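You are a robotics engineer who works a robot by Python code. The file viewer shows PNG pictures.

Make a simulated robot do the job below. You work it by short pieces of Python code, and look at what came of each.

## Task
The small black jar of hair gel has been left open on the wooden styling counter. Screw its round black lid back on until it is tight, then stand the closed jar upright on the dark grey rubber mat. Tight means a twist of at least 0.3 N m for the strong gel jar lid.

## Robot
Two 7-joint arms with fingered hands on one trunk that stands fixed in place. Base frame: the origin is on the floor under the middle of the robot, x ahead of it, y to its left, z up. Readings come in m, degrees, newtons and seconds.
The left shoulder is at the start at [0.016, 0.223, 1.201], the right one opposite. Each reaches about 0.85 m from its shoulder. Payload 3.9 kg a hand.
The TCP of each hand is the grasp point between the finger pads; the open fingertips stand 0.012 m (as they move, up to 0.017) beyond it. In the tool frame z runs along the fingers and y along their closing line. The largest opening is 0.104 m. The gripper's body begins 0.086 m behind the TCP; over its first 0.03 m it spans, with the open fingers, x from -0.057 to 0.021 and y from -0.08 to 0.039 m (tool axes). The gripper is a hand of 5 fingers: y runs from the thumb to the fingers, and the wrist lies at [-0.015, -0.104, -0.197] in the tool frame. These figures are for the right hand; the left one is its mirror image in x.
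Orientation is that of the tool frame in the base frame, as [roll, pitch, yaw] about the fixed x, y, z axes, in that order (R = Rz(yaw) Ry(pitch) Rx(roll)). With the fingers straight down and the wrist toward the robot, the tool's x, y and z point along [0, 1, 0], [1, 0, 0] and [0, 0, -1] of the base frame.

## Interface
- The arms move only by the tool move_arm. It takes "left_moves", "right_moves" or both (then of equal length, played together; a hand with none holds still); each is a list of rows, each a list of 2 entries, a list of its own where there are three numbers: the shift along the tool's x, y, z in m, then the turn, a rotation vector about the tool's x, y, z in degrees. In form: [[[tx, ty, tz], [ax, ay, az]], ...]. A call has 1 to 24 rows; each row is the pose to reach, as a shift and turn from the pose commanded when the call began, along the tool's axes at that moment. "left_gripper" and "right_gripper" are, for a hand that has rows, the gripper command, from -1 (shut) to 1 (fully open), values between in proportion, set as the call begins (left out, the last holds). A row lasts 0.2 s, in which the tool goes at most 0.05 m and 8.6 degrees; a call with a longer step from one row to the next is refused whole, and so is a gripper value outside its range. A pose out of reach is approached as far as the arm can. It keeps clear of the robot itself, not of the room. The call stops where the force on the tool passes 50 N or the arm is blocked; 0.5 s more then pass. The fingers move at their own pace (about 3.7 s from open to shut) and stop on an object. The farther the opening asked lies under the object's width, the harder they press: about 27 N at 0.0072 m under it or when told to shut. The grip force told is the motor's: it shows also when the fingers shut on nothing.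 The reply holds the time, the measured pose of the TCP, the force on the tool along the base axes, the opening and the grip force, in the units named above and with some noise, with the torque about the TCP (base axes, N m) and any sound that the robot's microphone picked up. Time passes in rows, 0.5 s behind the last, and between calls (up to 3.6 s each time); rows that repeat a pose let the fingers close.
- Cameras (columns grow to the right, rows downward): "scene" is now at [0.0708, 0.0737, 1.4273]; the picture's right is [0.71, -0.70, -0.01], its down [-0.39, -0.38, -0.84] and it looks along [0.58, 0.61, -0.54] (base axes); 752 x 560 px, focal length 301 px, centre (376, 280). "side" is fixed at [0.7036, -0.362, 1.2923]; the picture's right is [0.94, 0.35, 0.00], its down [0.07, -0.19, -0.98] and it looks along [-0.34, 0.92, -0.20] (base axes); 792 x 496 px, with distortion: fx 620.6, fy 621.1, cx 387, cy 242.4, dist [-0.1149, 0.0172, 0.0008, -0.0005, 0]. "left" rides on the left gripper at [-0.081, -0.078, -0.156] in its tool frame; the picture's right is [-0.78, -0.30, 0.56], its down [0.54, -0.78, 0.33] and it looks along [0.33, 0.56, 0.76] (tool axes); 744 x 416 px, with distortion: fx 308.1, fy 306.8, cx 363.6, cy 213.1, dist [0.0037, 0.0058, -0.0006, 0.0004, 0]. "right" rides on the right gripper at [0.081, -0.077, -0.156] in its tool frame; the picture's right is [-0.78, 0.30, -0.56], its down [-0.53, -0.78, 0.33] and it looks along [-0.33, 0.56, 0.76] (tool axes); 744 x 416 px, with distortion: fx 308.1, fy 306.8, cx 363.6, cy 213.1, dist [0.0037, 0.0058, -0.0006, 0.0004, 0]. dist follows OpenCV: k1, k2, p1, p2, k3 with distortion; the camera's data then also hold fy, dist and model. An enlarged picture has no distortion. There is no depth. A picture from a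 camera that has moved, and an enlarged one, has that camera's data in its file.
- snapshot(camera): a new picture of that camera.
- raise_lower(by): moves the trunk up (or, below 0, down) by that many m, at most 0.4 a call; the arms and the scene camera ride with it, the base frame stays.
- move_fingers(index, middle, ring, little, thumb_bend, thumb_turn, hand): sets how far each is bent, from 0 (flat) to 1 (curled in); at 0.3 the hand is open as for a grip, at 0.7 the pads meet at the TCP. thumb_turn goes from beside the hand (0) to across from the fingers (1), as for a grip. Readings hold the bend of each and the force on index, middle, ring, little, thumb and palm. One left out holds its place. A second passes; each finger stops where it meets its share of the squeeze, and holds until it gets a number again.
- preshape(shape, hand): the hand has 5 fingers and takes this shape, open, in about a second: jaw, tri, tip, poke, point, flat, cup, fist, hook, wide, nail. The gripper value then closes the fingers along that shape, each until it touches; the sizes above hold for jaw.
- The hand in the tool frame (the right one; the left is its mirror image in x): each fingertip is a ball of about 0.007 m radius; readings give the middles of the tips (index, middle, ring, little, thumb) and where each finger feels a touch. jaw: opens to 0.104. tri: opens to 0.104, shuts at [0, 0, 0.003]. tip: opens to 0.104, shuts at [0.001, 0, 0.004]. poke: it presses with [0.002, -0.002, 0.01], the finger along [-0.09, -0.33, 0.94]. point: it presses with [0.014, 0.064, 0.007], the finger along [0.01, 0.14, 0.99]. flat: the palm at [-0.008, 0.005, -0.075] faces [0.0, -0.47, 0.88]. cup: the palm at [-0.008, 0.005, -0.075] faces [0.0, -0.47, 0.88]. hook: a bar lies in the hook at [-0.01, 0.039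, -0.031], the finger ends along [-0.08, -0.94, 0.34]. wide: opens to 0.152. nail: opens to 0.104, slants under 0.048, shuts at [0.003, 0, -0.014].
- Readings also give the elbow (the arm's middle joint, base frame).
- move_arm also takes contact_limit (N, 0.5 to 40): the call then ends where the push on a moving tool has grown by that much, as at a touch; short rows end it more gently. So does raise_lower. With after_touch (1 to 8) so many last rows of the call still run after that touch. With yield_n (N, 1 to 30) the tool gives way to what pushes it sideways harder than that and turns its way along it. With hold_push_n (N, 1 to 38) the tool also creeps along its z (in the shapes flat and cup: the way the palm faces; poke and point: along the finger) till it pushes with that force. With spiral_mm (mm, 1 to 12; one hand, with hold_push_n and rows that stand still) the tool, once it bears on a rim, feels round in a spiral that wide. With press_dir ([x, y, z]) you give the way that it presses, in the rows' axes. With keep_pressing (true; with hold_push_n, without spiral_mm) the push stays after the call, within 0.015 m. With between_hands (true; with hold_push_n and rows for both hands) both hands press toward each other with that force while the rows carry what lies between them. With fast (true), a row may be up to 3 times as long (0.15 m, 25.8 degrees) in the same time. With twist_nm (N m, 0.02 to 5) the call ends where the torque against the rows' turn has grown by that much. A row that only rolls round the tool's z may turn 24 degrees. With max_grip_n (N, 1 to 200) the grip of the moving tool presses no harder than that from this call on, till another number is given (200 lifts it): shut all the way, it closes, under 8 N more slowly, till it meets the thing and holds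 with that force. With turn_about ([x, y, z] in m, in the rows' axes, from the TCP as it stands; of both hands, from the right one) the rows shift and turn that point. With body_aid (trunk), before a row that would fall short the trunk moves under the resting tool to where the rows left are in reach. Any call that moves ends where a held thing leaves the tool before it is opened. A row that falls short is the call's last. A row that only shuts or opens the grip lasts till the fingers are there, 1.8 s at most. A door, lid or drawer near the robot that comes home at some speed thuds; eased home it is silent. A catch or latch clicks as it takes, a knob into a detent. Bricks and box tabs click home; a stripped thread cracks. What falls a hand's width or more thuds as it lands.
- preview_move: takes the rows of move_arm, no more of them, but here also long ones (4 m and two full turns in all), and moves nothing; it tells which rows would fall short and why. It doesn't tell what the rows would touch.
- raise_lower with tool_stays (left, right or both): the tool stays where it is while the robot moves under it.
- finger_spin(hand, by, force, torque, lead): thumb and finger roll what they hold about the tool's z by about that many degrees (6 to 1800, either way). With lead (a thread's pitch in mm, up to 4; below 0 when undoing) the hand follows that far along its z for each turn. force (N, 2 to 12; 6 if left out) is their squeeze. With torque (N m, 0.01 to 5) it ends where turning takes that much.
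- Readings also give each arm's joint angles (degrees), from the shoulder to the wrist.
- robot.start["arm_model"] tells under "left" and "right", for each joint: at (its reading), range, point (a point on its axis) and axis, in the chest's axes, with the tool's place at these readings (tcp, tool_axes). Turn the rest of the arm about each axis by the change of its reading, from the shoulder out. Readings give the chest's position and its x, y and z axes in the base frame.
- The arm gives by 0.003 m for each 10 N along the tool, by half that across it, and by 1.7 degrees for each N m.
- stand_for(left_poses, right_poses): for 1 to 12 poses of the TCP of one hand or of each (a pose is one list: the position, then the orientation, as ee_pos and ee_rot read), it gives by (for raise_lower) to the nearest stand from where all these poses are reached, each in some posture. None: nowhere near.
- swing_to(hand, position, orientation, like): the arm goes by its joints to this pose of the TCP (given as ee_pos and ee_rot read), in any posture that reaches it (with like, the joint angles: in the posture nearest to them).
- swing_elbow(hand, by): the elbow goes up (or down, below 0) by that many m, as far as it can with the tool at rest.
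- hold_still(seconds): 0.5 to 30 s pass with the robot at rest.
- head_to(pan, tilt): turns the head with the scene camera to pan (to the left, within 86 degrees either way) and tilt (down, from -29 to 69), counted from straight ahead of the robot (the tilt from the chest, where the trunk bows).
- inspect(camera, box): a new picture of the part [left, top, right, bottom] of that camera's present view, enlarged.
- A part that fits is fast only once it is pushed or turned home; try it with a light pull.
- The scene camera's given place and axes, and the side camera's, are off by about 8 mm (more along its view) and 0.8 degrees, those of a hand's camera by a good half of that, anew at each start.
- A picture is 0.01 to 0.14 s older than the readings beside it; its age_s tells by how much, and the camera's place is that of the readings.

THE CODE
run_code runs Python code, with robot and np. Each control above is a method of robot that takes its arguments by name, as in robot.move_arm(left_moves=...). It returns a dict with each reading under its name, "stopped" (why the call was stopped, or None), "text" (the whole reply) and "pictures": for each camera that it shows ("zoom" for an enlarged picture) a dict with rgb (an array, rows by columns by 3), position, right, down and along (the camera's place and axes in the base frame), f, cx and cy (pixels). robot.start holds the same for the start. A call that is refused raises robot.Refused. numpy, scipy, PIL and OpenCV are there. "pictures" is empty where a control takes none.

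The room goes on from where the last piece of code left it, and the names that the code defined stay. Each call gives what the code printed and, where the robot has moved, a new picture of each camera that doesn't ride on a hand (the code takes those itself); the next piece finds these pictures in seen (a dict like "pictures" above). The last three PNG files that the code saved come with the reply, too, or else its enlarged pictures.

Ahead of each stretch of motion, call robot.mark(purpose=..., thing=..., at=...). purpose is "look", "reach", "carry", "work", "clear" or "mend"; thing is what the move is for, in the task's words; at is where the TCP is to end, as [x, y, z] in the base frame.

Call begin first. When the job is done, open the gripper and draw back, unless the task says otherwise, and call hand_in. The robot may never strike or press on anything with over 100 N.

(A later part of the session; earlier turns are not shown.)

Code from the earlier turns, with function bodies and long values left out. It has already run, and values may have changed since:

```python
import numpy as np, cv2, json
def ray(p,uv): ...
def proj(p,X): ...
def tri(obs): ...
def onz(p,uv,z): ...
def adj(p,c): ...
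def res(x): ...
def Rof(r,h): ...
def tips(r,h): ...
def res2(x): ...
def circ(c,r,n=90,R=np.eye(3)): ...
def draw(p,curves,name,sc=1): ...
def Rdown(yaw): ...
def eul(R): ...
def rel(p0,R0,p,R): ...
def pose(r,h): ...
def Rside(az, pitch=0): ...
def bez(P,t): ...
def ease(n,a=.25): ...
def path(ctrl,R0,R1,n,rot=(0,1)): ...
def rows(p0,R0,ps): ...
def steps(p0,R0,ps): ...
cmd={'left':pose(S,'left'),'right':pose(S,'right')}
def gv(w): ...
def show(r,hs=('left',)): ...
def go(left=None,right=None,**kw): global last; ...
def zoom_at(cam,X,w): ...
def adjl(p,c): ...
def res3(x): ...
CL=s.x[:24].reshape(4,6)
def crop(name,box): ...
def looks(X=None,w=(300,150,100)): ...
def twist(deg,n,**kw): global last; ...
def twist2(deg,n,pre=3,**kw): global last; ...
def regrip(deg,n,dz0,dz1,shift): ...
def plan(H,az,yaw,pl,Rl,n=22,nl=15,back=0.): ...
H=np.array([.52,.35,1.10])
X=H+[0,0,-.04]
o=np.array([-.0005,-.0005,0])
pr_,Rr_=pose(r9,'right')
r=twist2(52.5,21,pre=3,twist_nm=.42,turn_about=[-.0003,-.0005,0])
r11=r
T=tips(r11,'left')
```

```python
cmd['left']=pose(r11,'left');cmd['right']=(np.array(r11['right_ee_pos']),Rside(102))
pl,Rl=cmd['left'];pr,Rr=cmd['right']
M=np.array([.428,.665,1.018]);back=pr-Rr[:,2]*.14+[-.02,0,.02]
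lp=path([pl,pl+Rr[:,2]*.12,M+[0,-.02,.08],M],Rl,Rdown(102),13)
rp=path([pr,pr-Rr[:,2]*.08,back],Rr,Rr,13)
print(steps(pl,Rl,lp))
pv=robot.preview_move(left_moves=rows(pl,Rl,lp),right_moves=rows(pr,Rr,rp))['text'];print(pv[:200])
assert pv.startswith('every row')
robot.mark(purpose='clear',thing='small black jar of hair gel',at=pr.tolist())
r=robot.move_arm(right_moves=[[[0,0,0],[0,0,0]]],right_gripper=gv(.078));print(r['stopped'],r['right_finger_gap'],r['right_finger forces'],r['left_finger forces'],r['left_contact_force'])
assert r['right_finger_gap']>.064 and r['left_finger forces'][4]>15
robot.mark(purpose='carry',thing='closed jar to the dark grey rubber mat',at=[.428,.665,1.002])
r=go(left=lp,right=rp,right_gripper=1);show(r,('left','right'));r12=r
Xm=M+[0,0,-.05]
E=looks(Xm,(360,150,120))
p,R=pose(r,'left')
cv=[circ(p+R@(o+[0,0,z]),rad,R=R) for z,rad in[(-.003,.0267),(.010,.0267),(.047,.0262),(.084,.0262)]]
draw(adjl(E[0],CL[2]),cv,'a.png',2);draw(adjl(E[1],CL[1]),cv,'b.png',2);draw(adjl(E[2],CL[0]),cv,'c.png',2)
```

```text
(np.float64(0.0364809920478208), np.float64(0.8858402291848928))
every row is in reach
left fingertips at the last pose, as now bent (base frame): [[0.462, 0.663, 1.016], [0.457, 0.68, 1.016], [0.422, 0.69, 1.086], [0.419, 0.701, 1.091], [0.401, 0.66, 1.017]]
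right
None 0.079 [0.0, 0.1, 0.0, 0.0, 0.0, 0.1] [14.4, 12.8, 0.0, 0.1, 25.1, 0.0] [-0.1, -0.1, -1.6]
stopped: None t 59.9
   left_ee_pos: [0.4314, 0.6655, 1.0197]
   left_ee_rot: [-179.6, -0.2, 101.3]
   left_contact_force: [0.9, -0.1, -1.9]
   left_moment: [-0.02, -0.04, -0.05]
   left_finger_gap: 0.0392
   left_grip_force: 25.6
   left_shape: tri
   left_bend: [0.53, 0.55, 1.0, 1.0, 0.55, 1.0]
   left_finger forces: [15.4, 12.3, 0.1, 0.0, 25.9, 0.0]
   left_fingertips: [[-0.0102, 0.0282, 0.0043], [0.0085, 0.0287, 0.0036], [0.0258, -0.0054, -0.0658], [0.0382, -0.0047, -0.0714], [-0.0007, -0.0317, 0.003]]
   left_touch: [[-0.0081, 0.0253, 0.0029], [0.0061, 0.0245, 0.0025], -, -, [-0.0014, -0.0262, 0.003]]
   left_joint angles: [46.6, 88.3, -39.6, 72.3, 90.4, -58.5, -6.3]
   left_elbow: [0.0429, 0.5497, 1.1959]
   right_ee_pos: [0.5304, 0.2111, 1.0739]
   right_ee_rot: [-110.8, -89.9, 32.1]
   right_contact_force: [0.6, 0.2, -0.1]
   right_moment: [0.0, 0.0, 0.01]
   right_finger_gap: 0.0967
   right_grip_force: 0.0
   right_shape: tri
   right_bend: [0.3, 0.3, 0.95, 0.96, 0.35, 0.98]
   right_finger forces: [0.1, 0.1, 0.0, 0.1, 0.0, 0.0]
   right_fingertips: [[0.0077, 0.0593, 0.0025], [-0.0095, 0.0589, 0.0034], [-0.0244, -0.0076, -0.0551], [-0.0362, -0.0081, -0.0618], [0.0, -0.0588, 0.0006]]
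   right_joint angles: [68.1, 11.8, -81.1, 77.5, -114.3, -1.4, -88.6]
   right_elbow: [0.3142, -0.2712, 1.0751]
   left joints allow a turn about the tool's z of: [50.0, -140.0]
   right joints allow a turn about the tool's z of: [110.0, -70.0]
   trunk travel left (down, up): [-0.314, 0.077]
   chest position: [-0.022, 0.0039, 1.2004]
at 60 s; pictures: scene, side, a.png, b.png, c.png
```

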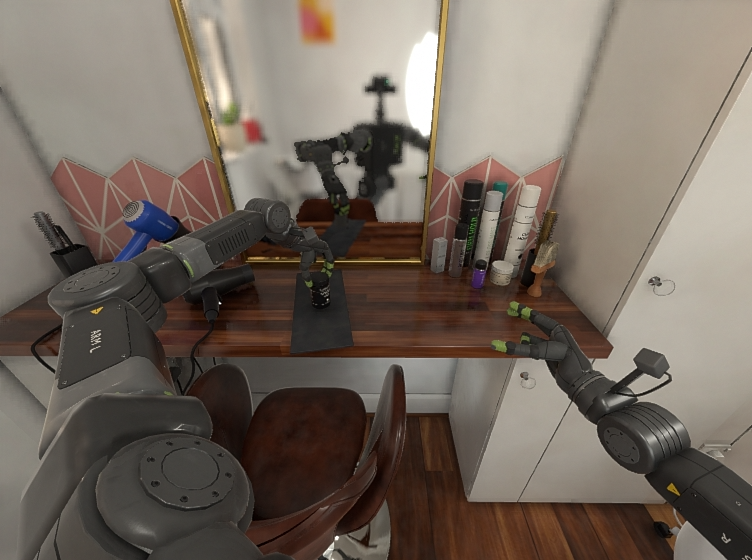

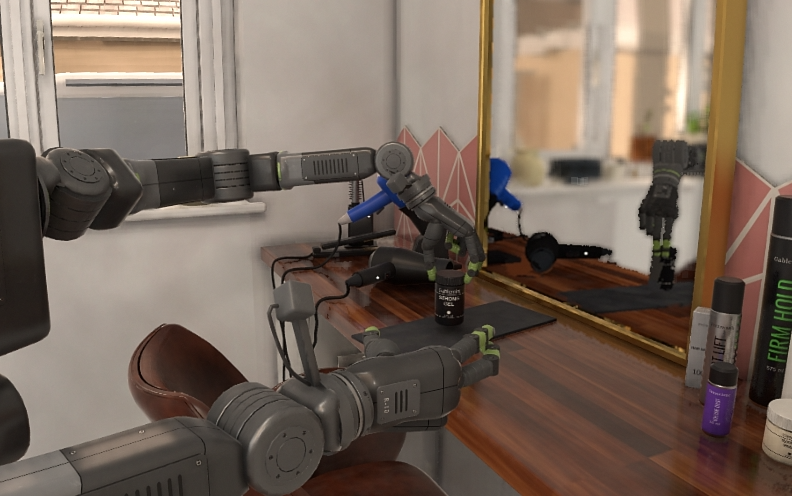

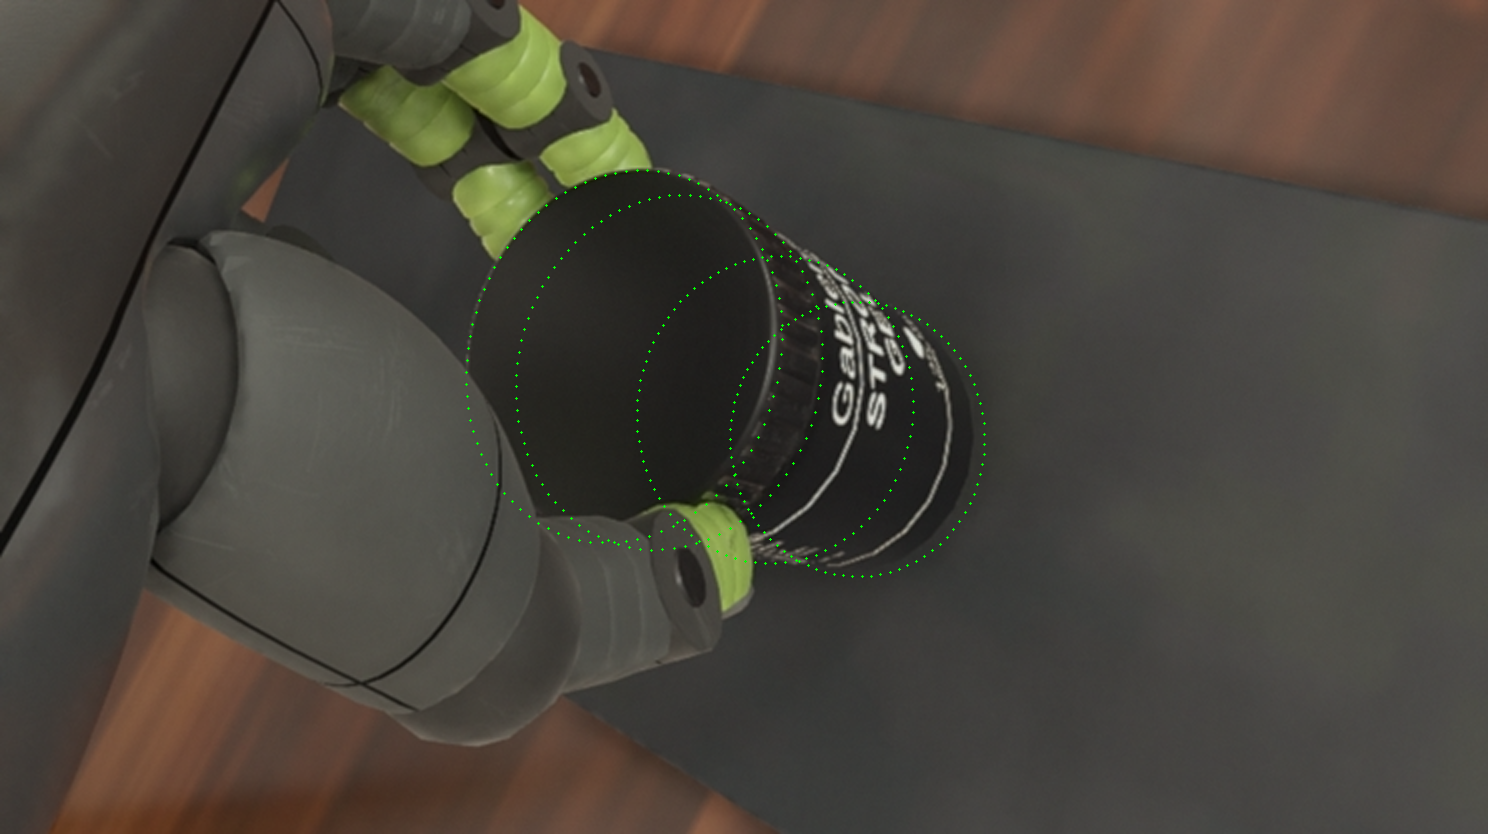

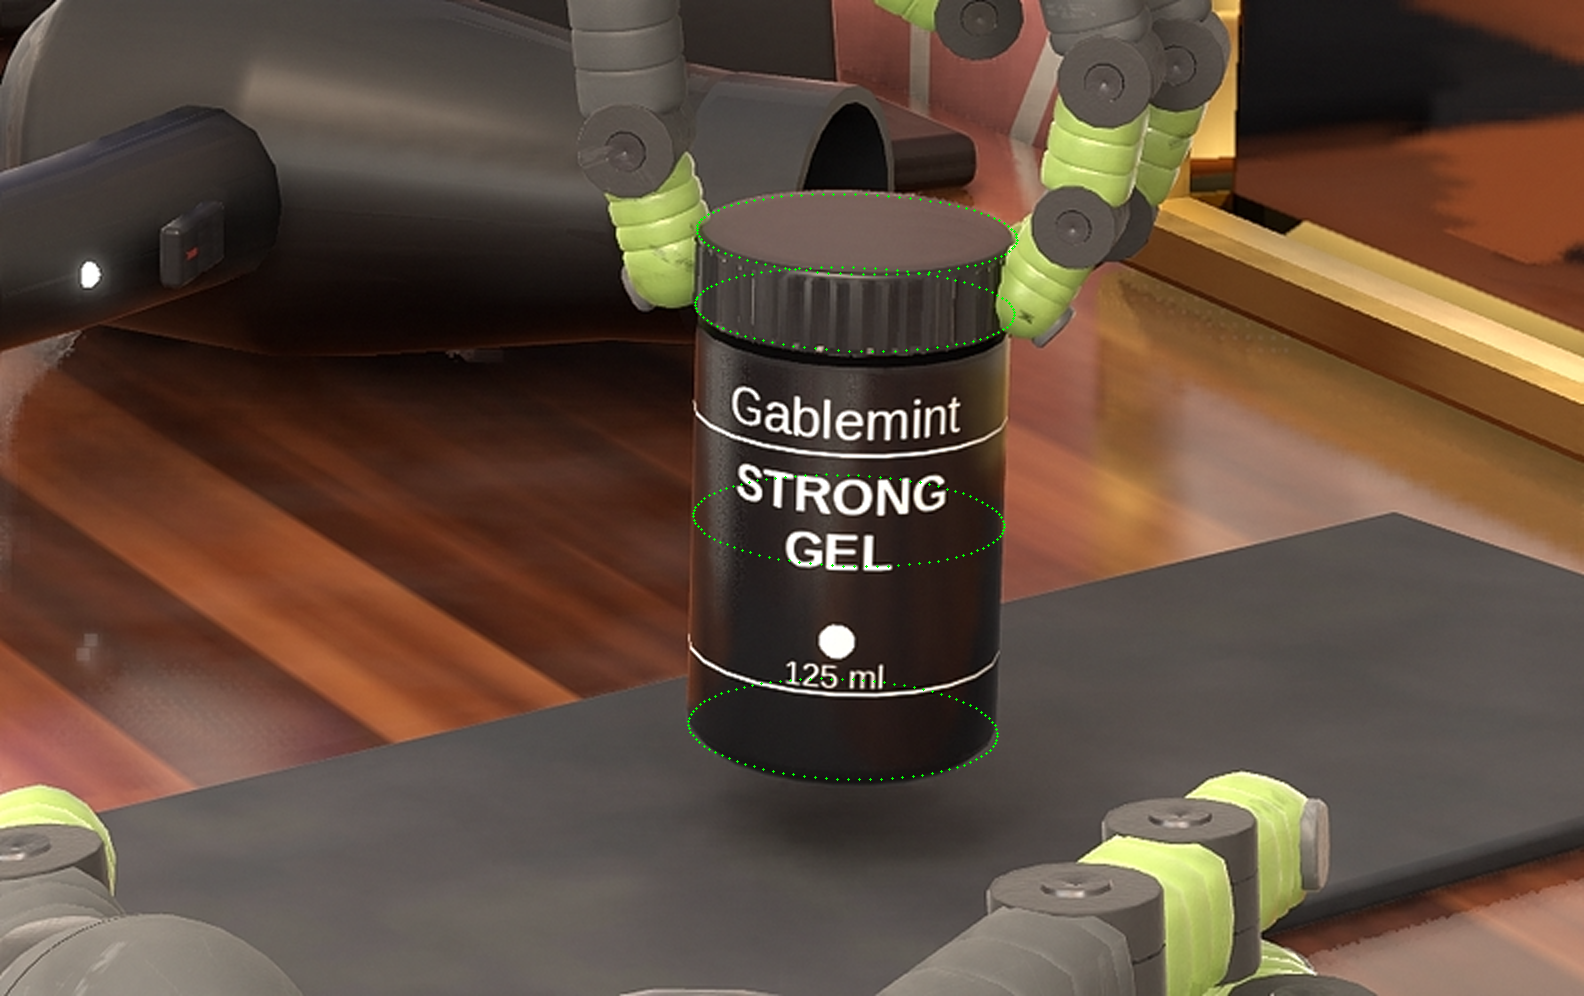

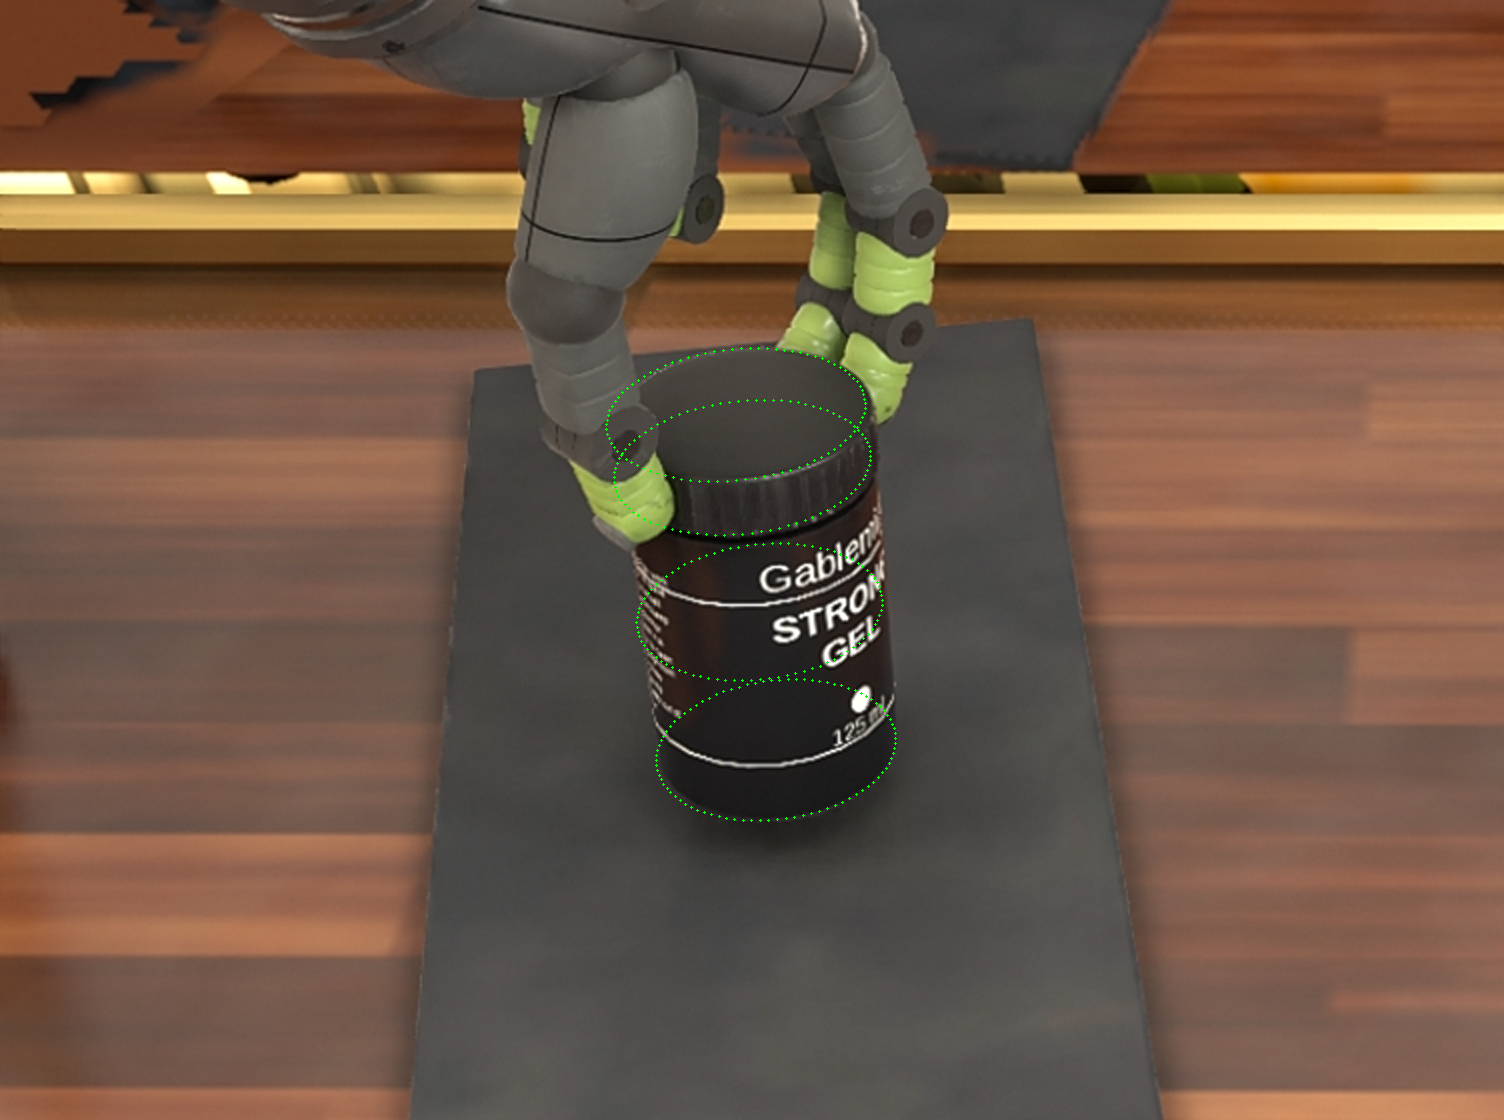

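```python
r=robot.move_arm(left_moves=[[[0,0,z],[0,0,0]] for z in(.005,.010,.013,.015,.0165,.018,.0195,.021,.0225,.024,.0255)],contact_limit=3);show(r)
assert r['stopped'] and abs(r['left_ee_pos'][2]-1.002)<.004
p,R=pose(r,'left');end=p+[-.06,-.09,.15]
robot.mark(purpose='clear',thing='closed jar',at=end.tolist())
r=robot.move_arm(left_moves=[[[0,0,0],[0,0,0]]],left_gripper=gv(.075));print(r['left_finger_gap'],r['left_finger forces'])
assert r['left_finger_gap']>.064
cmd['left']=pose(r,'left');p,R=cmd['left']
ps=path([p,p+[0,0,.11],end],R,R,8)
pv=robot.preview_move(left_moves=rows(p,R,ps))['text'];print(pv[:100]);assert pv.startswith('every row')
r=go(left=ps,left_gripper=1);show(r)
Xm=np.array([.431,.665,.96]);zoom_at('side',Xm,170);zoom_at('scene',Xm,150);
```

```text
stopped: stopped in row 7 (left hand): the force on the tool changed by as much as was asked; the commanded pose now lies on the row's line, as far along as the tool got t 64.3
   left_ee_pos: [0.4309, 0.6681, 1.0045]
   left_ee_rot: [-179.8, -0.3, 101.4]
   left_contact_force: [-0.8, 0.0, -0.4]
   left_moment: [0.01, -0.08, 0.01]
   left_finger_gap: 0.0389
   left_grip_force: 26.5
   left_shape: tri
   left_bend: [0.53, 0.54, 1.0, 1.0, 0.55, 1.0]
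   left_finger forces: [14.4, 13.0, 0.0, 0.1, 26.1, 0.1]
   left_fingertips: [[-0.0082, 0.0278, 0.004], [0.0075, 0.0273, 0.0036], [0.0258, -0.0054, -0.0658], [0.0382, -0.0047, -0.0714], [-0.001, -0.0311, 0.0031]]
   left_touch: [[-0.0087, 0.0254, 0.0046], [0.0064, 0.0246, 0.0037], -, -, [0.0, -0.0268, 0.0033]]
   left_joint angles: [44.7, 88.6, -40.8, 72.2, 91.9, -55.5, -6.7]
   left_elbow: [0.044, 0.5505, 1.1948]
   left joints allow a turn about the tool's z of: [50.0, -140.0]
   trunk travel left (down, up): [-0.314, 0.077]
   chest position: [-0.0221, 0.0037, 1.2004]
   stopped in row 7 (left hand): the force on the tool changed by as much as was asked; the commanded pose now lies on the row's line, as far along as the tool got
0.0759 [0.0, 0.0, 0.1, 0.0, 0.0, 0.0]
every row is in reach
left fingertips at the last pose, as now bent (base frame): [[0.415, 0.58, 1.1
stopped: None t 68.4
   left_ee_pos: [0.3685, 0.5783, 1.1536]
   left_ee_rot: [-179.7, -0.2, 101.4]
   left_contact_force: [0.1, 0.3, 0.7]
   left_moment: [0.01, 0.04, 0.01]
   left_finger_gap: 0.0981
   left_grip_force: 0.0
   left_shape: tri
   left_bend: [0.31, 0.3, 0.95, 0.96, 0.34, 0.97]
   left_finger forces: [0.0, 0.0, 0.0, 0.0, 0.1, 0.0]
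   left_fingertips: [[-0.0088, 0.057, 0.003], [0.0087, 0.0584, 0.0041], [0.025, -0.0072, -0.0549], [0.0365, -0.0075, -0.0621], [0.0, -0.0583, 0.0014]]
   left_joint angles: [54.3, 101.6, -32.1, 95.8, 92.5, -74.3, 10.5]
   left_elbow: [-0.0157, 0.5448, 1.2433]
   left joints allow a turn about the tool's z of: [70.0, -60.0]
   trunk travel left (down, up): [-0.314, 0.077]
   chest position: [-0.0225, 0.0035, 1.2004]
at 69 s; pictures: scene, side, 239_zoom.png, 241_zoom.png
```

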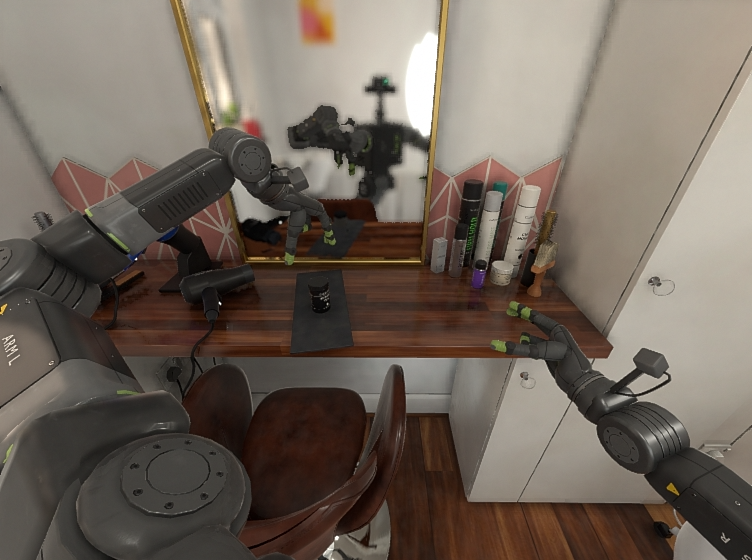

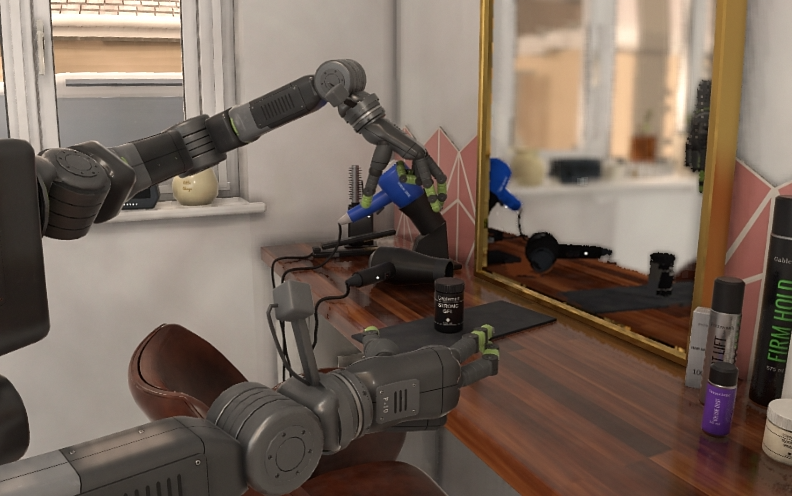

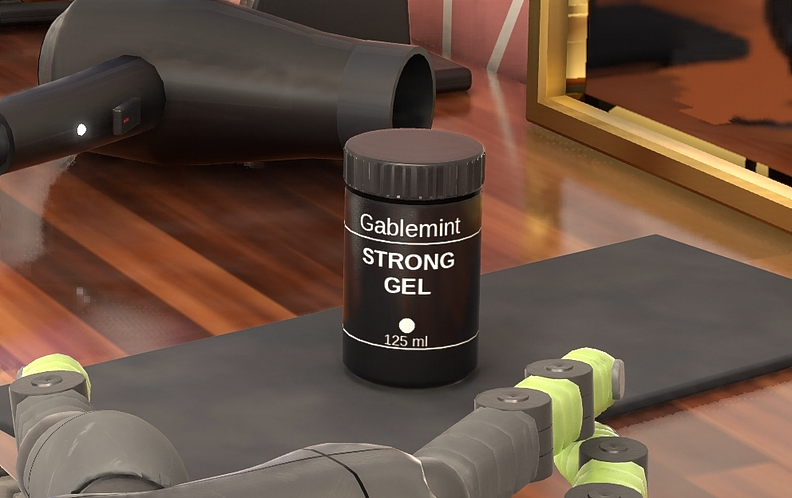

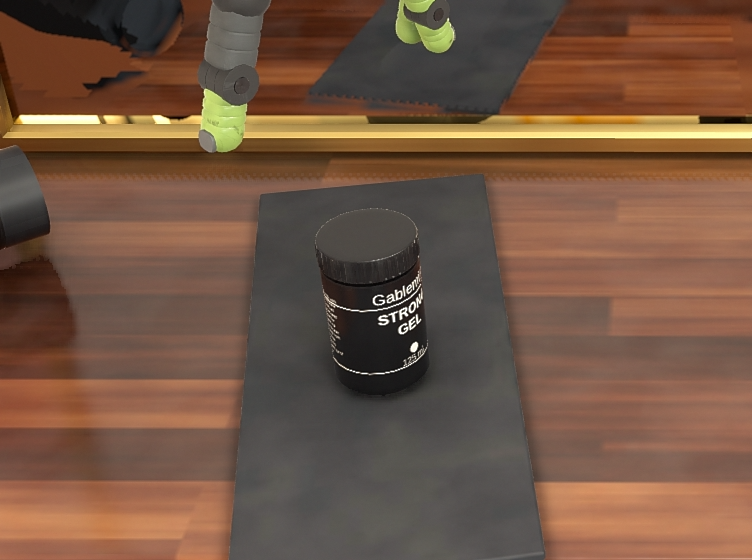

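Request:
hand_in()

```text
Handed in.
```

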